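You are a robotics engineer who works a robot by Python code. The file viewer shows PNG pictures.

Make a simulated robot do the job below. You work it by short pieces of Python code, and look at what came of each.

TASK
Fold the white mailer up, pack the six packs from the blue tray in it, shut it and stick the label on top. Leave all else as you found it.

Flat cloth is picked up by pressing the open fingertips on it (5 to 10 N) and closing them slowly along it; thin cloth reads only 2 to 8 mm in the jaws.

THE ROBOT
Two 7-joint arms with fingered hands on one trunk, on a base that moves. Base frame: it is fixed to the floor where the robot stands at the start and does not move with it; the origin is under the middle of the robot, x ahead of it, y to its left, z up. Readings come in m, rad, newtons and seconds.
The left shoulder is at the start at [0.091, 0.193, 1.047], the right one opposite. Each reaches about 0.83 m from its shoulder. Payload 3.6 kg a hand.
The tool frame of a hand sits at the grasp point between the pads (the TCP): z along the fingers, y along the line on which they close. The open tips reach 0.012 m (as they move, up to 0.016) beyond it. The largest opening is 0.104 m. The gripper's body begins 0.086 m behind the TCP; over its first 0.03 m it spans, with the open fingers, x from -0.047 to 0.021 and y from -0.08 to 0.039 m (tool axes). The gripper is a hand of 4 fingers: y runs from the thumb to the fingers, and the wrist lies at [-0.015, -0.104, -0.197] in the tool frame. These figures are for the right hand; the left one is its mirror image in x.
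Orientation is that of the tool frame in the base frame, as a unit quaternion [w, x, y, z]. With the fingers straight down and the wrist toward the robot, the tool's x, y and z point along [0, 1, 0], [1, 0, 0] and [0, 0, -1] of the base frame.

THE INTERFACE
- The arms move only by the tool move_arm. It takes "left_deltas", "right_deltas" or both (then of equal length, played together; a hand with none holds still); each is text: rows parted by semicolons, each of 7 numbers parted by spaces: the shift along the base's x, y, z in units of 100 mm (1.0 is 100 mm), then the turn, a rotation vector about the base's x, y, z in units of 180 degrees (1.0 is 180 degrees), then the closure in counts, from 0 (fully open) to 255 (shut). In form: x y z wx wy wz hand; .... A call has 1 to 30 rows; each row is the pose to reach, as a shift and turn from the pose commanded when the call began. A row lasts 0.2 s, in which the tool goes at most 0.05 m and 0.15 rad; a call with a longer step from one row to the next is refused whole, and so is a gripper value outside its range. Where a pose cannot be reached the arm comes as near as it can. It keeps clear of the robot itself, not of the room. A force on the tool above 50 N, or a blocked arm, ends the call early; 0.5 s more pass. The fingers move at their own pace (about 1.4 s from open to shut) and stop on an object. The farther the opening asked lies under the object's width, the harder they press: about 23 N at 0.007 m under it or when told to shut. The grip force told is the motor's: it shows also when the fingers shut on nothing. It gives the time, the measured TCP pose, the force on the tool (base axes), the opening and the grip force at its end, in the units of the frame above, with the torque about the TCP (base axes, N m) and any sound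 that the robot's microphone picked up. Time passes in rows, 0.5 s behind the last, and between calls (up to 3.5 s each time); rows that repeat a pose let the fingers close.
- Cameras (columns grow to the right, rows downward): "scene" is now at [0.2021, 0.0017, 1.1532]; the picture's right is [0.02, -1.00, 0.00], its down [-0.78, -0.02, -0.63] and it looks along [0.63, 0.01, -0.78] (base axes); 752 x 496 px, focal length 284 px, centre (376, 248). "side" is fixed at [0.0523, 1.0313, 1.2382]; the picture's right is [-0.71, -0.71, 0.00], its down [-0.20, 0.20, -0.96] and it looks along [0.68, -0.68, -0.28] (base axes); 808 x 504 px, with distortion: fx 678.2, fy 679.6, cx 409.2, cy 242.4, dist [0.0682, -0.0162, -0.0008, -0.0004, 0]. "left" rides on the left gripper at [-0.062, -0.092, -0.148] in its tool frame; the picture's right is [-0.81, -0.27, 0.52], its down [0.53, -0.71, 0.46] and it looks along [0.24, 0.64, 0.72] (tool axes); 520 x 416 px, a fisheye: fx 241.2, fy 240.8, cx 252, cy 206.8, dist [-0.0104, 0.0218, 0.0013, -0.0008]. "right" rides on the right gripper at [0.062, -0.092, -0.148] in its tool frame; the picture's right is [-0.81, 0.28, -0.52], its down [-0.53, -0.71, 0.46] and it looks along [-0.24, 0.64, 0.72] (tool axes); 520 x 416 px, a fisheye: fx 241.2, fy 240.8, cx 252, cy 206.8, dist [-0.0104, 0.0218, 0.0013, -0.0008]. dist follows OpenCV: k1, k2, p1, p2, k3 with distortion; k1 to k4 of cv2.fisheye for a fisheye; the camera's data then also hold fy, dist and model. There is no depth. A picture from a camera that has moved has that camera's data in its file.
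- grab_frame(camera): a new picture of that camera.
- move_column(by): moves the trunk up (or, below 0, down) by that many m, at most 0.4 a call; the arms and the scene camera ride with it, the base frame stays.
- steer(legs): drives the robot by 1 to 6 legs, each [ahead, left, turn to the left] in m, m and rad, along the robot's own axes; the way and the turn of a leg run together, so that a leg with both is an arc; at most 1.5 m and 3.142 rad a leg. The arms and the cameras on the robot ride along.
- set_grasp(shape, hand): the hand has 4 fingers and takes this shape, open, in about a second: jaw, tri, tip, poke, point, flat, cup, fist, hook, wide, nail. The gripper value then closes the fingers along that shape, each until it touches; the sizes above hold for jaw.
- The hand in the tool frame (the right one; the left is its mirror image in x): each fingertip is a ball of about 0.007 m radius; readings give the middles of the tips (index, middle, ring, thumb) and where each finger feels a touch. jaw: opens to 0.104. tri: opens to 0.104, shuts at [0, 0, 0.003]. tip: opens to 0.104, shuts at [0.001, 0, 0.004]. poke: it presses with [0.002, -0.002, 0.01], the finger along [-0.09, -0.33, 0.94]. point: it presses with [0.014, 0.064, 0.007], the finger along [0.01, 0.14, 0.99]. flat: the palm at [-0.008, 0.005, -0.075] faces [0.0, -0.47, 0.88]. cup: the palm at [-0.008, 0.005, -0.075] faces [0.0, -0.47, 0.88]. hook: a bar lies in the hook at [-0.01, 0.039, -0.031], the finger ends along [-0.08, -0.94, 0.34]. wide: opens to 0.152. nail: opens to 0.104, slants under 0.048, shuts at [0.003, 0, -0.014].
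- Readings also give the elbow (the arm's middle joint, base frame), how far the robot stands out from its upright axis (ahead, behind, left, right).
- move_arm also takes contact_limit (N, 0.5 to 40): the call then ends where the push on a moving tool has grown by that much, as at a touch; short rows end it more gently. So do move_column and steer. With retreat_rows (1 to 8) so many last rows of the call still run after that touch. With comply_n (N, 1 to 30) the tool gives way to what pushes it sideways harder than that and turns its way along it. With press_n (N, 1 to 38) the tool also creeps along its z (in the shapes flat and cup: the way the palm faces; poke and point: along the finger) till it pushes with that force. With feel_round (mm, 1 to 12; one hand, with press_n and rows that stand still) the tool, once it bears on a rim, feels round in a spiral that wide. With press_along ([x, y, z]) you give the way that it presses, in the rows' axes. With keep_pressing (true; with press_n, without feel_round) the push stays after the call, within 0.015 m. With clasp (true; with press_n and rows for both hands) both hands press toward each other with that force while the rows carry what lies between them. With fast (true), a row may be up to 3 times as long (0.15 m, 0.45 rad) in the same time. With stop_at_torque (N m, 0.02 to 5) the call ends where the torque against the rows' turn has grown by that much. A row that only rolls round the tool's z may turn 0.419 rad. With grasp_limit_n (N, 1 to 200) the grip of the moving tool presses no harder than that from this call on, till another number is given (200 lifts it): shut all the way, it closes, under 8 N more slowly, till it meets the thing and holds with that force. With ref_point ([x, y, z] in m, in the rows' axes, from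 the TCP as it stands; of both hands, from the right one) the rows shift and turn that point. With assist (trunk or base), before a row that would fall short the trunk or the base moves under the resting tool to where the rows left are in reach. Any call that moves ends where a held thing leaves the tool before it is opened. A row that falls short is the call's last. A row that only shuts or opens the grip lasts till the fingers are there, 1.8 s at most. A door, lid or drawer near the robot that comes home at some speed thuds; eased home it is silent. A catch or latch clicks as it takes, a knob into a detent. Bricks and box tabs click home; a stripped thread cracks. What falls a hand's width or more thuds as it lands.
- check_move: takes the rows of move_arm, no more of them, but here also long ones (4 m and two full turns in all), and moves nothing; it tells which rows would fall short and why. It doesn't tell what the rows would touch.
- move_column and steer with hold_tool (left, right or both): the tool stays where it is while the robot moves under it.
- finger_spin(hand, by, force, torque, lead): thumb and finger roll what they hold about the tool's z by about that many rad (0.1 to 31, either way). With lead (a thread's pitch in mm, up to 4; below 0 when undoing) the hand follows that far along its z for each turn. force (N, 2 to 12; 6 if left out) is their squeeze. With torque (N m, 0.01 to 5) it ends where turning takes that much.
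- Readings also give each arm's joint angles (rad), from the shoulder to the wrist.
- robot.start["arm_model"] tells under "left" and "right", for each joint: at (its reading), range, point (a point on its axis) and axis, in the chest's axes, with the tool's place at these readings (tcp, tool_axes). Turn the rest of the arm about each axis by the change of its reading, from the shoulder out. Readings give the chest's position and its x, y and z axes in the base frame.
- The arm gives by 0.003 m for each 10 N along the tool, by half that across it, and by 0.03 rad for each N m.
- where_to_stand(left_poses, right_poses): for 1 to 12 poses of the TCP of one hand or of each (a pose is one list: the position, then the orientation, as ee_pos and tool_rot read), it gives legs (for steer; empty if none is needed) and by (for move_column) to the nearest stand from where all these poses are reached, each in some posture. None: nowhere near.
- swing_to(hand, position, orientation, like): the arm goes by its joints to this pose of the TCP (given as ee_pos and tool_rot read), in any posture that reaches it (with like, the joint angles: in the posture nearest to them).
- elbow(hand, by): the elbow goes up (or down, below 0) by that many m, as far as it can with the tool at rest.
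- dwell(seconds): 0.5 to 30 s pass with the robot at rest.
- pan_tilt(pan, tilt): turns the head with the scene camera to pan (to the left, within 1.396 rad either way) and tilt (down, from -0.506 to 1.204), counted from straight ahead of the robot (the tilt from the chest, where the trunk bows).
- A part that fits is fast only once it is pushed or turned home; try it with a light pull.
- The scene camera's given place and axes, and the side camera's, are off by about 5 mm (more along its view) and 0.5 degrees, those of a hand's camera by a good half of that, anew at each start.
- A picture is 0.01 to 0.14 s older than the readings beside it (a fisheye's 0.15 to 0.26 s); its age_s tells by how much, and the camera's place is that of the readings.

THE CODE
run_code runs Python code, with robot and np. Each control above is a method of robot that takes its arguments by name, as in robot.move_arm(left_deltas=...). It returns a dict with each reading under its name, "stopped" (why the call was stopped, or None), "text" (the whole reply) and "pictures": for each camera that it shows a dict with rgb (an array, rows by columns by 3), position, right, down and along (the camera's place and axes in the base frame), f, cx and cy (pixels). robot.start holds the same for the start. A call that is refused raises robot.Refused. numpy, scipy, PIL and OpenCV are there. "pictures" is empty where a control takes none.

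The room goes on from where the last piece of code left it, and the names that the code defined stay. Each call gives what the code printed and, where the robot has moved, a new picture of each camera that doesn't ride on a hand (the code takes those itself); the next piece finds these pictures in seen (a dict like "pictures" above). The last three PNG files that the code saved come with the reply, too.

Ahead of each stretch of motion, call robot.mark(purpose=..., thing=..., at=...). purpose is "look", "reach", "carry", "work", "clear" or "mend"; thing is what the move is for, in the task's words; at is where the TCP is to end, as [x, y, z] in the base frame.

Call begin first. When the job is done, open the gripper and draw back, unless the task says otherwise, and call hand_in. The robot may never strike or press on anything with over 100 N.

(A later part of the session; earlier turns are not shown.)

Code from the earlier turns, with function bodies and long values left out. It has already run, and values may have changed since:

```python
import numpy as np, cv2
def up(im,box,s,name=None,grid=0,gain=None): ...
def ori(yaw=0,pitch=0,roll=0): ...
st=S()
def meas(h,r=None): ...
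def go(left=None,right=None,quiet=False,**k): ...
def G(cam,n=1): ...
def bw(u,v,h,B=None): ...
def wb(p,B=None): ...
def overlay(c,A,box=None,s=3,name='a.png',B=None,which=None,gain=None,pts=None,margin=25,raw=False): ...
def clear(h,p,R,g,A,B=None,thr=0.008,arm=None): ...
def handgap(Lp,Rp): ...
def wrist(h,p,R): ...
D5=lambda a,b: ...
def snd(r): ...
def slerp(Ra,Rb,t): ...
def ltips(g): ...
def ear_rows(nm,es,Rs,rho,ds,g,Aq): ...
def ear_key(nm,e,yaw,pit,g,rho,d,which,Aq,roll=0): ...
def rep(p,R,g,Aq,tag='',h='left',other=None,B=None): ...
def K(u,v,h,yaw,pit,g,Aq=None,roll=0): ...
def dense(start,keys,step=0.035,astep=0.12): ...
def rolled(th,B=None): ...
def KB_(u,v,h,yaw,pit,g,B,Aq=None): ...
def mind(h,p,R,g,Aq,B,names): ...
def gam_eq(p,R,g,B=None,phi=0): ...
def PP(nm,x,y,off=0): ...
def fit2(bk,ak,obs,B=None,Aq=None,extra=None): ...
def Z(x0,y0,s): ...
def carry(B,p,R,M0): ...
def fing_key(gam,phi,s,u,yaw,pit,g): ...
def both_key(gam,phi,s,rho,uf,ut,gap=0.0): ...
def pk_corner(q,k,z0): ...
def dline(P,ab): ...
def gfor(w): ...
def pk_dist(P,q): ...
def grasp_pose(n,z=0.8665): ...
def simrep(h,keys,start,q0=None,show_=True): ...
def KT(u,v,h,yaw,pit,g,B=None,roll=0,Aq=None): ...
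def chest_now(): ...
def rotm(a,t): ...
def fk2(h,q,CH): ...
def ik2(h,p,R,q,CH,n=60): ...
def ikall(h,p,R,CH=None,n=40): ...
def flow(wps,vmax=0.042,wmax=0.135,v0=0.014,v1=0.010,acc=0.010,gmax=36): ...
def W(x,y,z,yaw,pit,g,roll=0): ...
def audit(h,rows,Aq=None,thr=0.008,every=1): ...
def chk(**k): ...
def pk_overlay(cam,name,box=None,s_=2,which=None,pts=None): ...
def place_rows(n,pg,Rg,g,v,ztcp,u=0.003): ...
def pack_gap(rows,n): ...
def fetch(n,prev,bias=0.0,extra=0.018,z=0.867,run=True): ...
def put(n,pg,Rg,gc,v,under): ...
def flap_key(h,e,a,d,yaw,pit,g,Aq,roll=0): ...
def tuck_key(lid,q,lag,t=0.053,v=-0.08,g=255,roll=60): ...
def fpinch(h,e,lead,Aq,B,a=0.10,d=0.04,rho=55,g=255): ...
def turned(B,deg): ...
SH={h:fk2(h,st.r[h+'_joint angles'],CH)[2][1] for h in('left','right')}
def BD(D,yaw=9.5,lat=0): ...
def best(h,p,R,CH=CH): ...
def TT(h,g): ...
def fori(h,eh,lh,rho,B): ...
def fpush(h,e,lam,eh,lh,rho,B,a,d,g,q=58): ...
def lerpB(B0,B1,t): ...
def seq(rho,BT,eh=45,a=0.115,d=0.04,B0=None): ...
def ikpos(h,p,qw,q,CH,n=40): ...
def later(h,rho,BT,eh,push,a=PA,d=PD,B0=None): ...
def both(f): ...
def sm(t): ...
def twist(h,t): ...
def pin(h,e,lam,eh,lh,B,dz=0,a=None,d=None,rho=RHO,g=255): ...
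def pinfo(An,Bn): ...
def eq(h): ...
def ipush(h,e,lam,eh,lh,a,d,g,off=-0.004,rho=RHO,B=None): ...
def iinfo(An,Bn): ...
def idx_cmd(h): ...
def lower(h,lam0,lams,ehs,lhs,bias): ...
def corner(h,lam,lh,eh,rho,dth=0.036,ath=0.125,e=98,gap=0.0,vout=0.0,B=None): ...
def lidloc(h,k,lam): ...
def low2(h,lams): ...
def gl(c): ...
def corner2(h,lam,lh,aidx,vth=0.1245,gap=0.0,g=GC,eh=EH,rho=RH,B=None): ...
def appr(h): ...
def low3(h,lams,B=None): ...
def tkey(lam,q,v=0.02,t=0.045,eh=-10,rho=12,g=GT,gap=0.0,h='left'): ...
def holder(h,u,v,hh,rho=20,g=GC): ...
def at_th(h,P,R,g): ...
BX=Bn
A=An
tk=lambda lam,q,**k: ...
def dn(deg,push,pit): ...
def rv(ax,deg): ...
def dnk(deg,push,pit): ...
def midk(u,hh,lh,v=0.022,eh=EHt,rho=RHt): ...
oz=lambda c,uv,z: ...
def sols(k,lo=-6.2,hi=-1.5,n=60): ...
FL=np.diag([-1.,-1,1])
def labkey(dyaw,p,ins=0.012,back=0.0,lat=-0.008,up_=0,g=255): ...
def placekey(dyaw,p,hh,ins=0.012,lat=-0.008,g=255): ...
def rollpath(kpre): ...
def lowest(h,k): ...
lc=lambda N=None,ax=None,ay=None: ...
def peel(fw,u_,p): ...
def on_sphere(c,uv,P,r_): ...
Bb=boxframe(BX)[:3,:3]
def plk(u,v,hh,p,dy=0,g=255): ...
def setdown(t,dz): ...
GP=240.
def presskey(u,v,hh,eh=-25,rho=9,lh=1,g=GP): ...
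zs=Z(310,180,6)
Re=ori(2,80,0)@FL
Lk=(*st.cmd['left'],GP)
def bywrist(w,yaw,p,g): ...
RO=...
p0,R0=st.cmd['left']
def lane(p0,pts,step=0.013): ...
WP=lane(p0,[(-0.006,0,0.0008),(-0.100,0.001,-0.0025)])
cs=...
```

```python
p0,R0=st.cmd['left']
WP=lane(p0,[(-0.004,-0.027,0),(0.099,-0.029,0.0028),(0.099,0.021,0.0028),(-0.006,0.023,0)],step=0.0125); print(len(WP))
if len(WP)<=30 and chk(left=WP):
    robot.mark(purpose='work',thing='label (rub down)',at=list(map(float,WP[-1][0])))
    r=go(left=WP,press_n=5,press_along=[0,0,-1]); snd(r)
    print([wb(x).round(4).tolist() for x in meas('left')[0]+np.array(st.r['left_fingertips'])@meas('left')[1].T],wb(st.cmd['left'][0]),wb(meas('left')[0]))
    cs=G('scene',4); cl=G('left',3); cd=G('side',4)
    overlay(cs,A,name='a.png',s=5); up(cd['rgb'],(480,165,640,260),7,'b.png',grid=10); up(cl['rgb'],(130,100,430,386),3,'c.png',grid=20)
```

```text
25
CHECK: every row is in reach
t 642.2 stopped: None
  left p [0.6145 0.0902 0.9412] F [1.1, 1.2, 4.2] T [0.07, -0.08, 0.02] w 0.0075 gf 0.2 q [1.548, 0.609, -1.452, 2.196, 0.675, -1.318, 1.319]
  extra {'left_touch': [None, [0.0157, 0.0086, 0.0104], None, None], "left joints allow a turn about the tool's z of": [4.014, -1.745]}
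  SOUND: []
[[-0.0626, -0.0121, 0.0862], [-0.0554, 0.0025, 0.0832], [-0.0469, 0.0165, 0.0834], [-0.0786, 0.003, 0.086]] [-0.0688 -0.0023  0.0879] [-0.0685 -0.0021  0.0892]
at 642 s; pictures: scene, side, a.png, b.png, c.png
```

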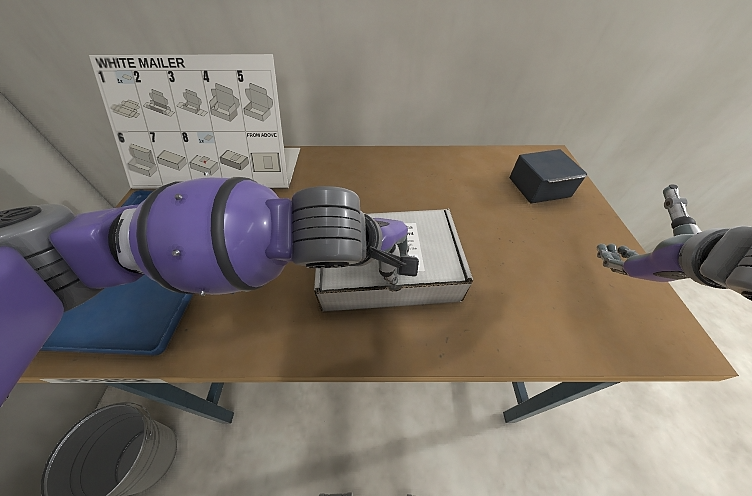

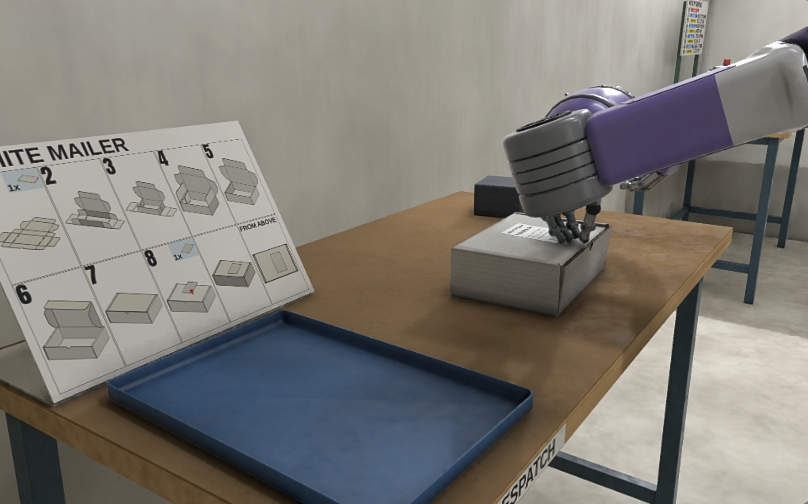

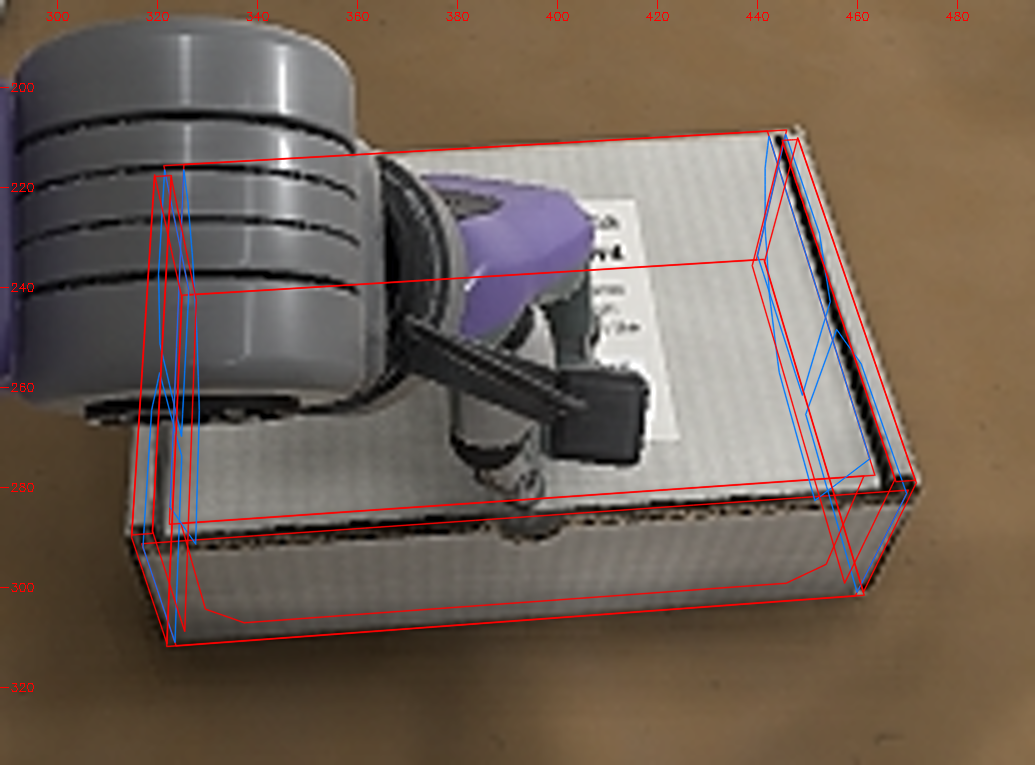

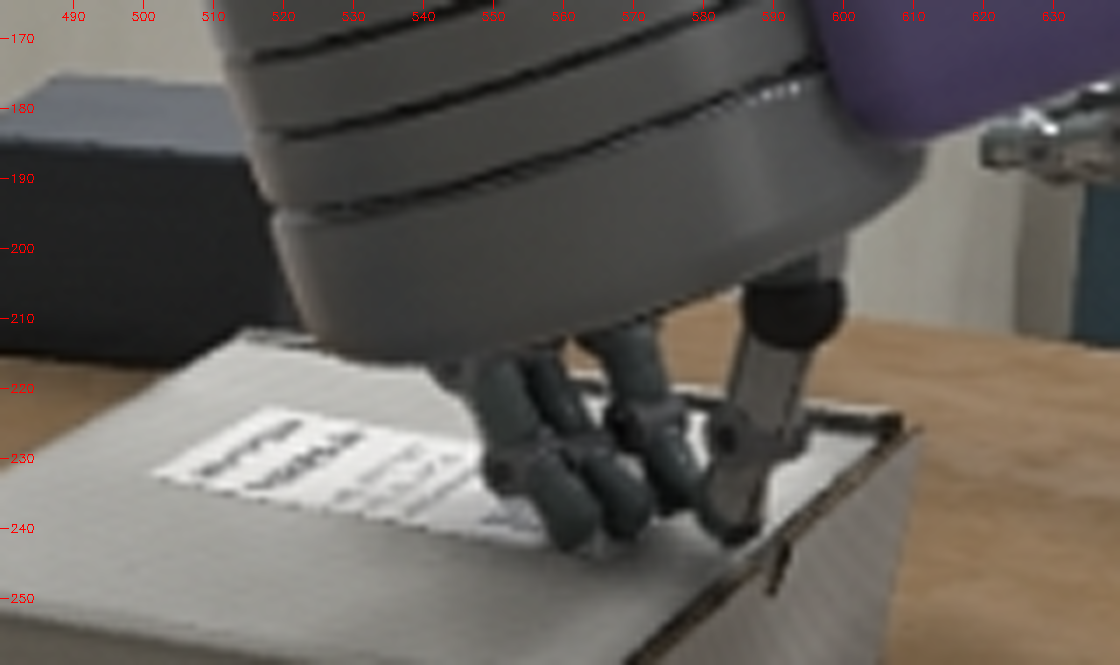

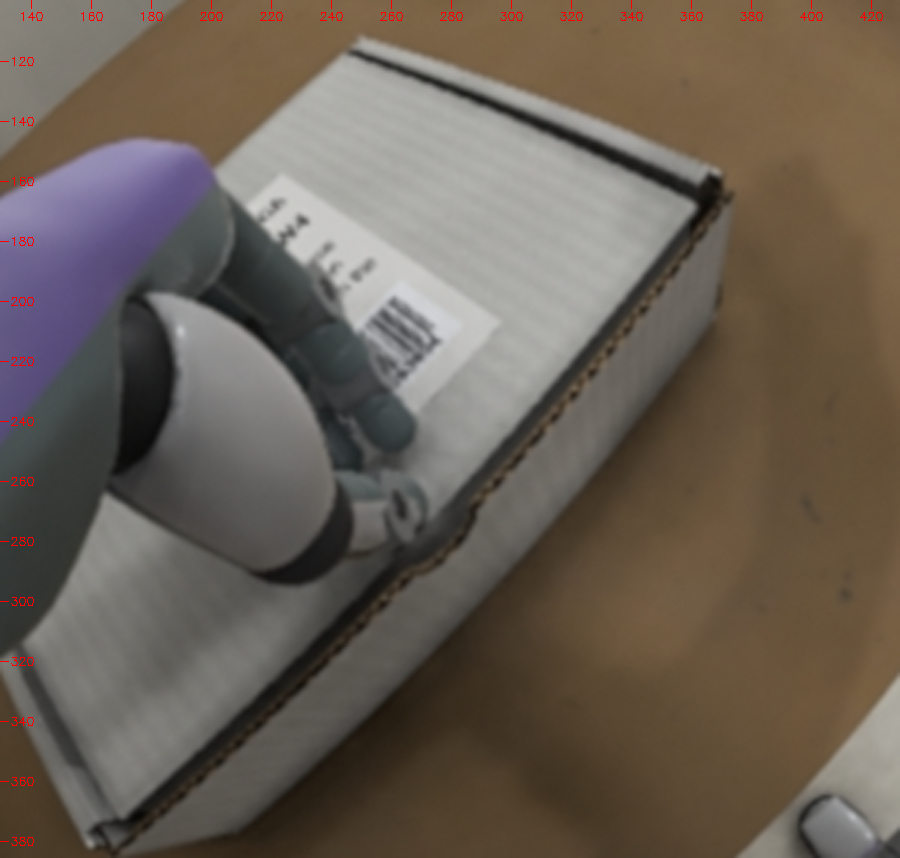

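```python
p0,R0=st.cmd['left']; Re=fori('left',-30,3,20,BX)
LOUT=flow([(p0,R0,GP),(p0+[0,0,0.02],R0,GP),(bw(-0.05,0.06,0.15),slerp(R0,Re,0.5),150),(bw(-0.02,0.21,0.21),Re,0)],vmax=0.036,v0=0.006)
print(len(LOUT),[wb(k[0]).round(3).tolist() for k in LOUT])
if chk(left=LOUT):
    robot.mark(purpose='clear',thing='label and mailer',at=list(map(float,LOUT[-1][0])))
    r=go(left=LOUT); snd(r)
    cs=G('scene',10); cl=G('left',4); cd=G('side',10)
    up(cs['rgb'],(300,190,490,325),6,'a.png'); up(cd['rgb'],(440,195,620,325),6,'b.png'); up(cl['rgb'],(230,90,490,330),4,'c.png')
```

```text
11 [[-0.069, -0.002, 0.098], [-0.068, 0.001, 0.117], [-0.061, 0.022, 0.132], [-0.054, 0.046, 0.143], [-0.047, 0.073, 0.157], [-0.039, 0.103, 0.171], [-0.033, 0.133, 0.185], [-0.028, 0.159, 0.195], [-0.024, 0.181, 0.202], [-0.022, 0.198, 0.207], [-0.02, 0.21, 0.21]]
CHECK: every row is in reach
t 645.0 stopped: None
  left p [0.6043 0.3063 1.0618] F [0.4, -0.4, 0.5] T [0.01, -0.03, 0.01] w 0.096 gf 0.2 q [1.632, 1.328, -1.133, 2.105, 1.627, -0.99, 0.436]
  extra {"left joints allow a turn about the tool's z of": [3.142, -2.967]}
  SOUND: []
at 645 s; pictures: scene, side, a.png, b.png, c.png
```

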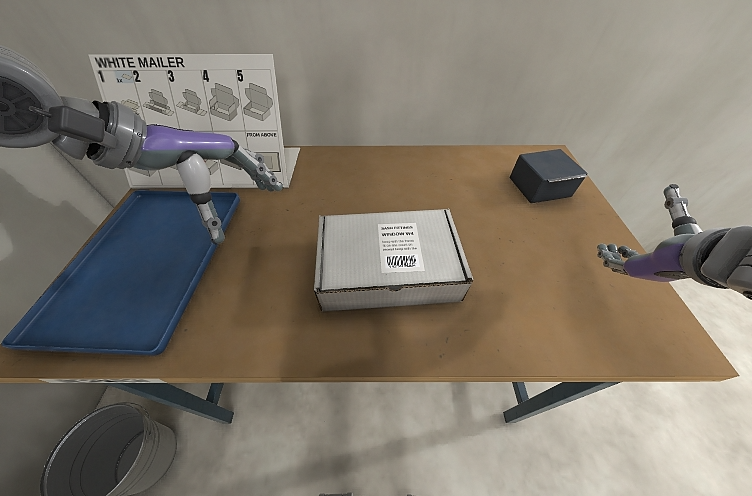

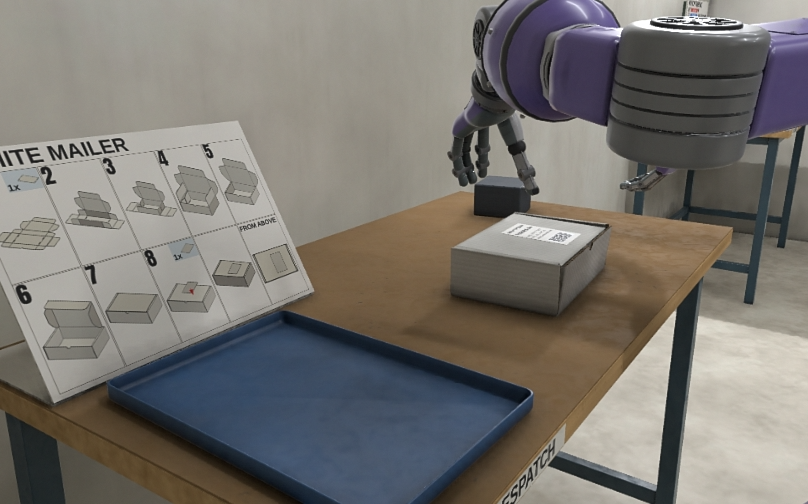

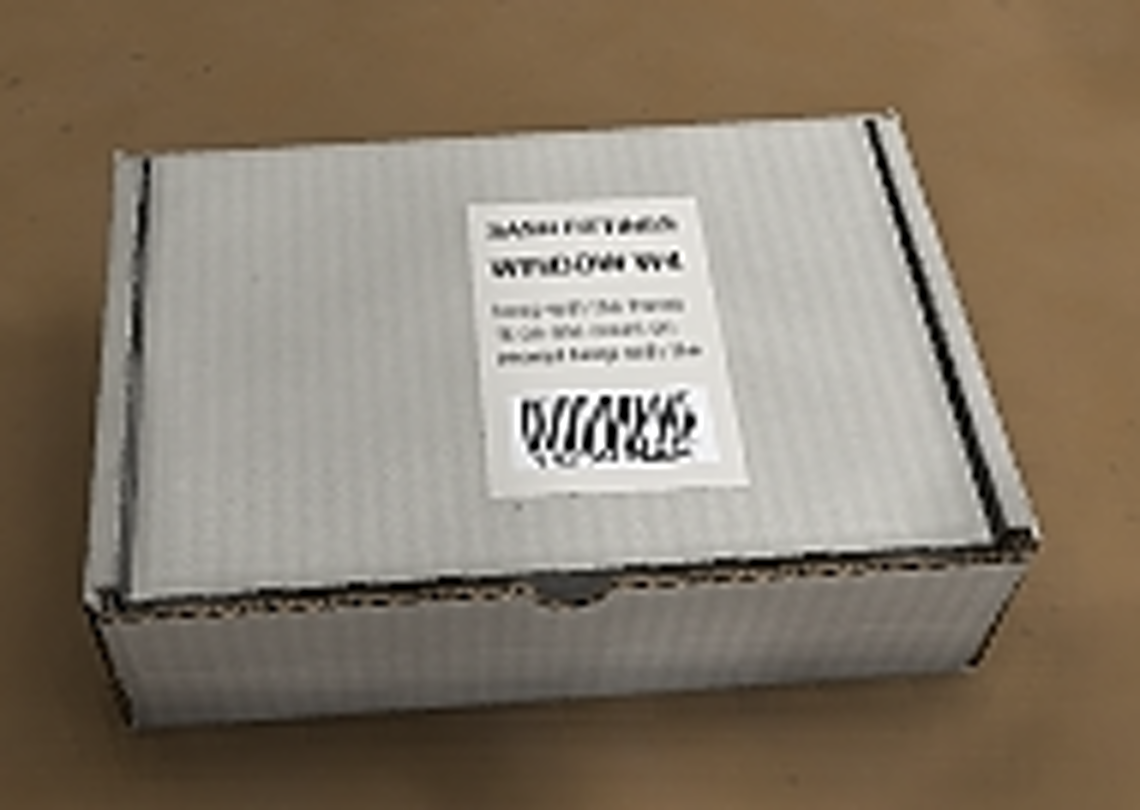

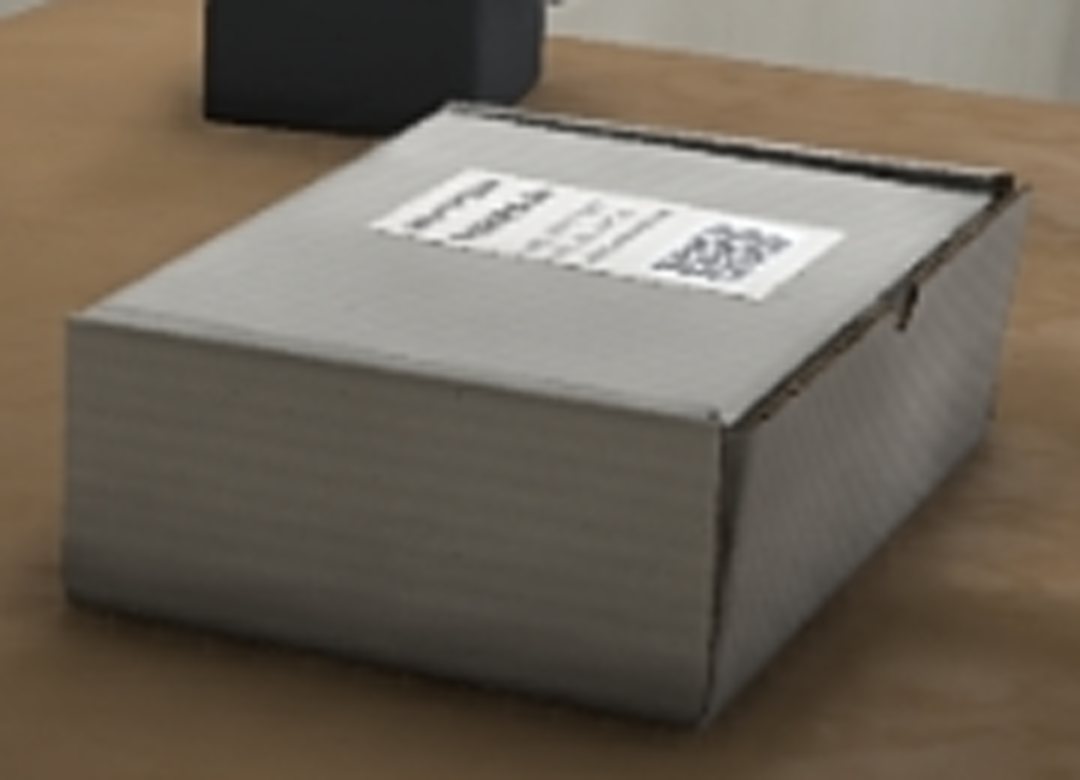

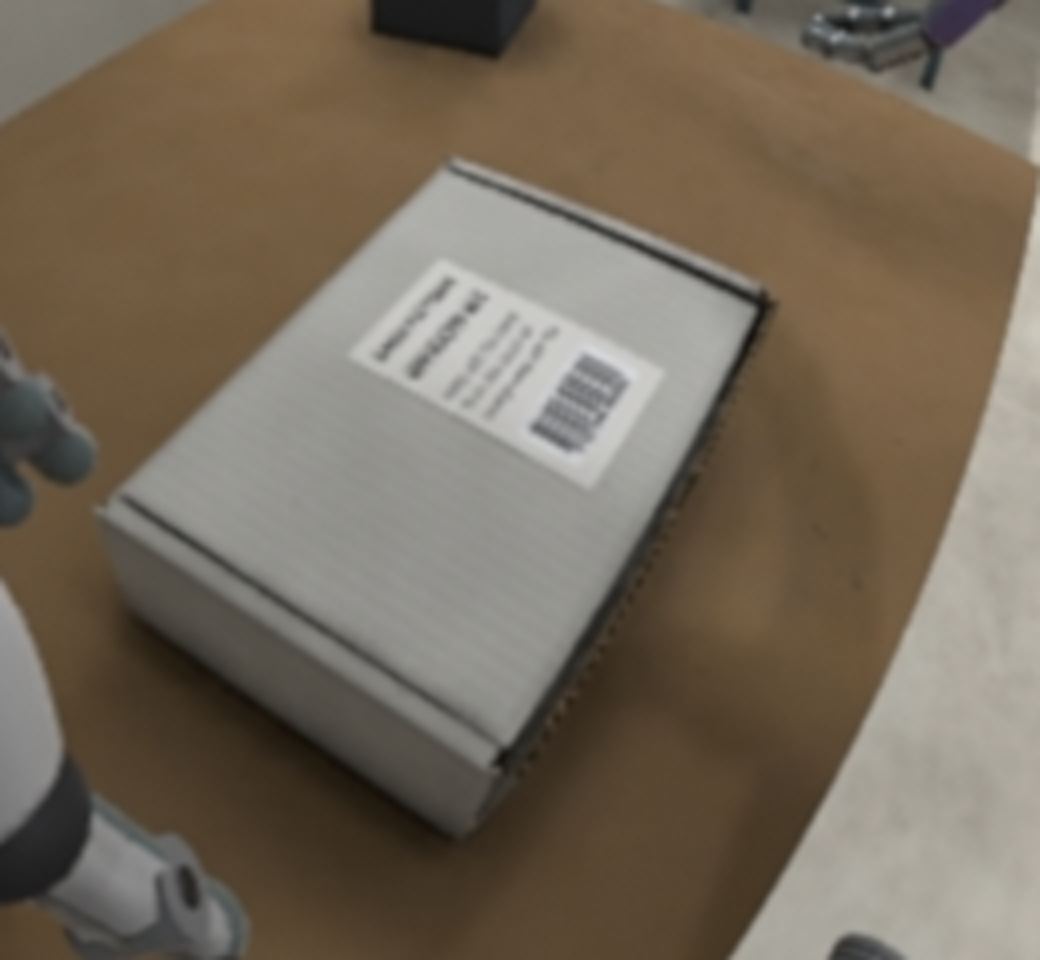

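```python
c0s,c0d=cs,cd
r=robot.dwell(seconds=5); print([l for l in r['text'].split('\n') if any(w in l for w in('time','width','sound','force'))])
cs=G('scene',10); cd=G('side',10)
def crop(c,b): return np.array(c['rgb'],float)[b[1]:b[3],b[0]:b[2]].mean(2)
for a_,b_,bx in((c0s,cs,(305,200,480,318)),(c0d,cd,(445,205,618,320))):
    x,y=crop(a_,bx),crop(b_,bx); y=y*x.mean()/y.mean(); print('diff max/mean',np.abs(x-y).max().round(1),np.abs(x-y).mean().round(2))
zs=Z(300,190,6)
Qs=np.array([wb(oz(cs,zs(*a_),0.852+hh)) for a_,hh in(((468,206),0.079),((696,197),0.079),((749,486),0.0765),((491,499),0.0765))]); print(Qs.round(4),'centre',Qs.mean(0).round(4))
up(cd['rgb'],(440,195,620,325),6,'b.png')
```

```text
['time: 650.1', 'left_contact_force: [-0.4, -0.3, 0.3]', 'left_mean force: [-0.14, 0.08, 0.06]', 'left_width: 0.0981', 'left_gripper_force: 0.0', 'right_contact_force: [0.0, -0.4, -0.8]', 'right_mean force: [-0.1, 0.02, 0.01]', 'right_width: 0.1018', 'right_gripper_force: 0.1']
diff max/mean 72.8 1.01
diff max/mean 3.3 0.42
[[ 0.0557  0.0166  0.079 ]
 [ 0.0537 -0.0593  0.079 ]
 [-0.0605 -0.0559  0.0765]
 [-0.059   0.0195  0.0765]] centre [-0.0025 -0.0198  0.0777]
at 650 s; pictures: scene, side, b.png
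```

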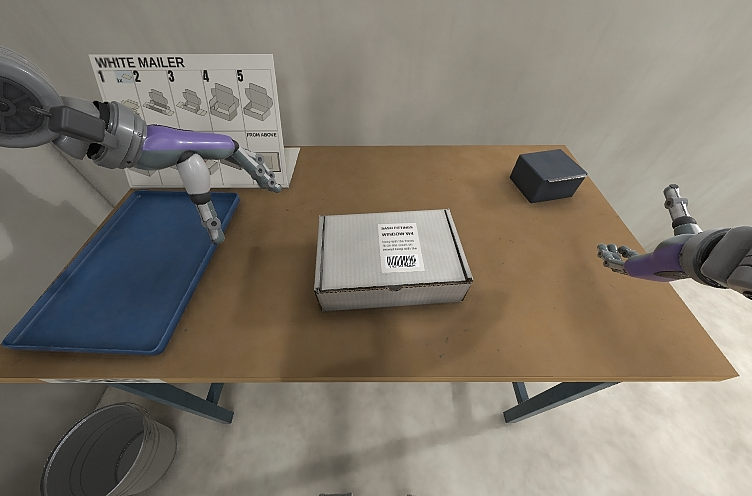

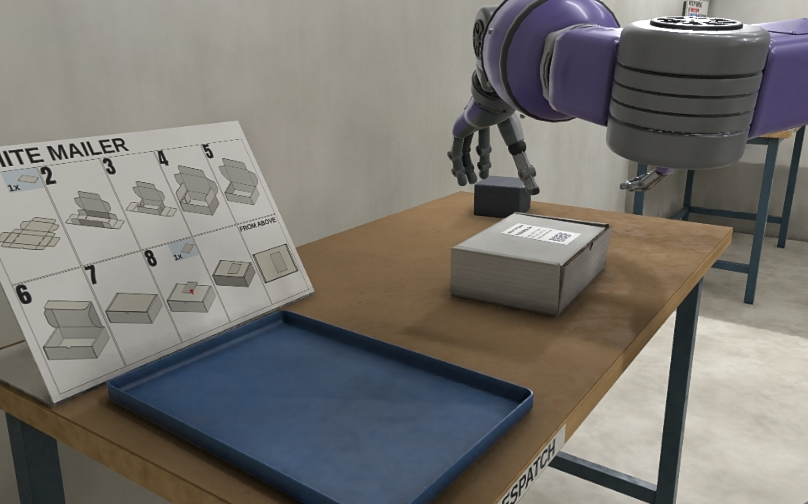

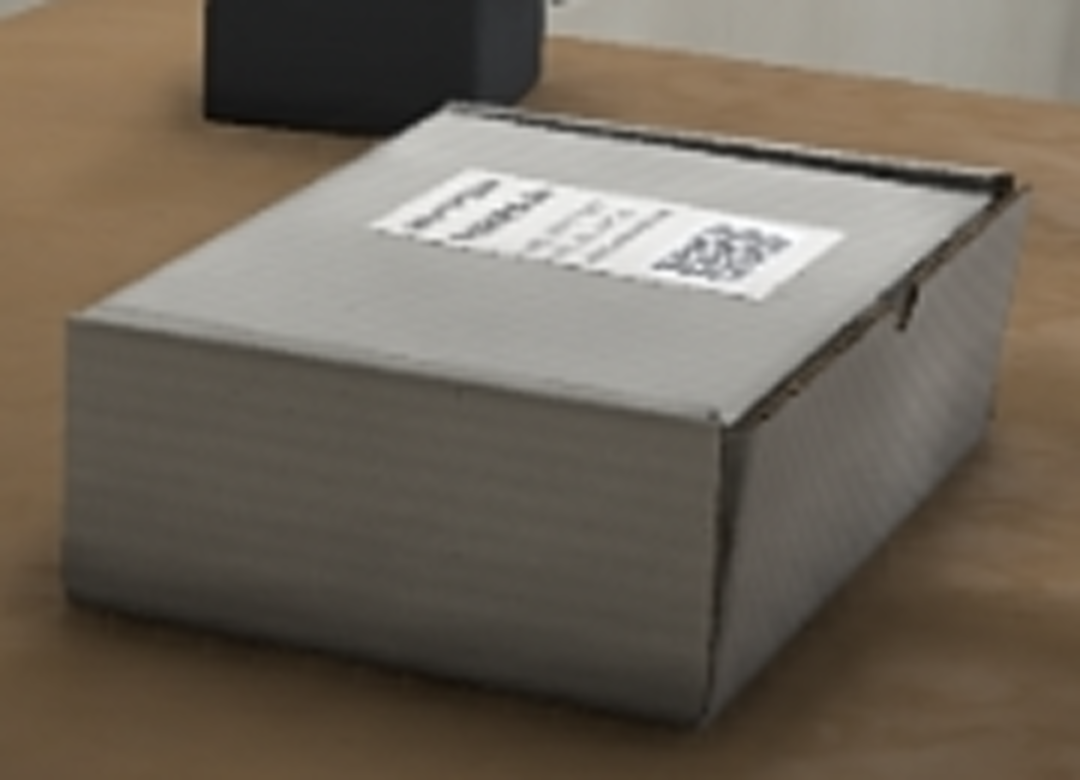

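Request:
hand_in()

```text
Handed in.
```

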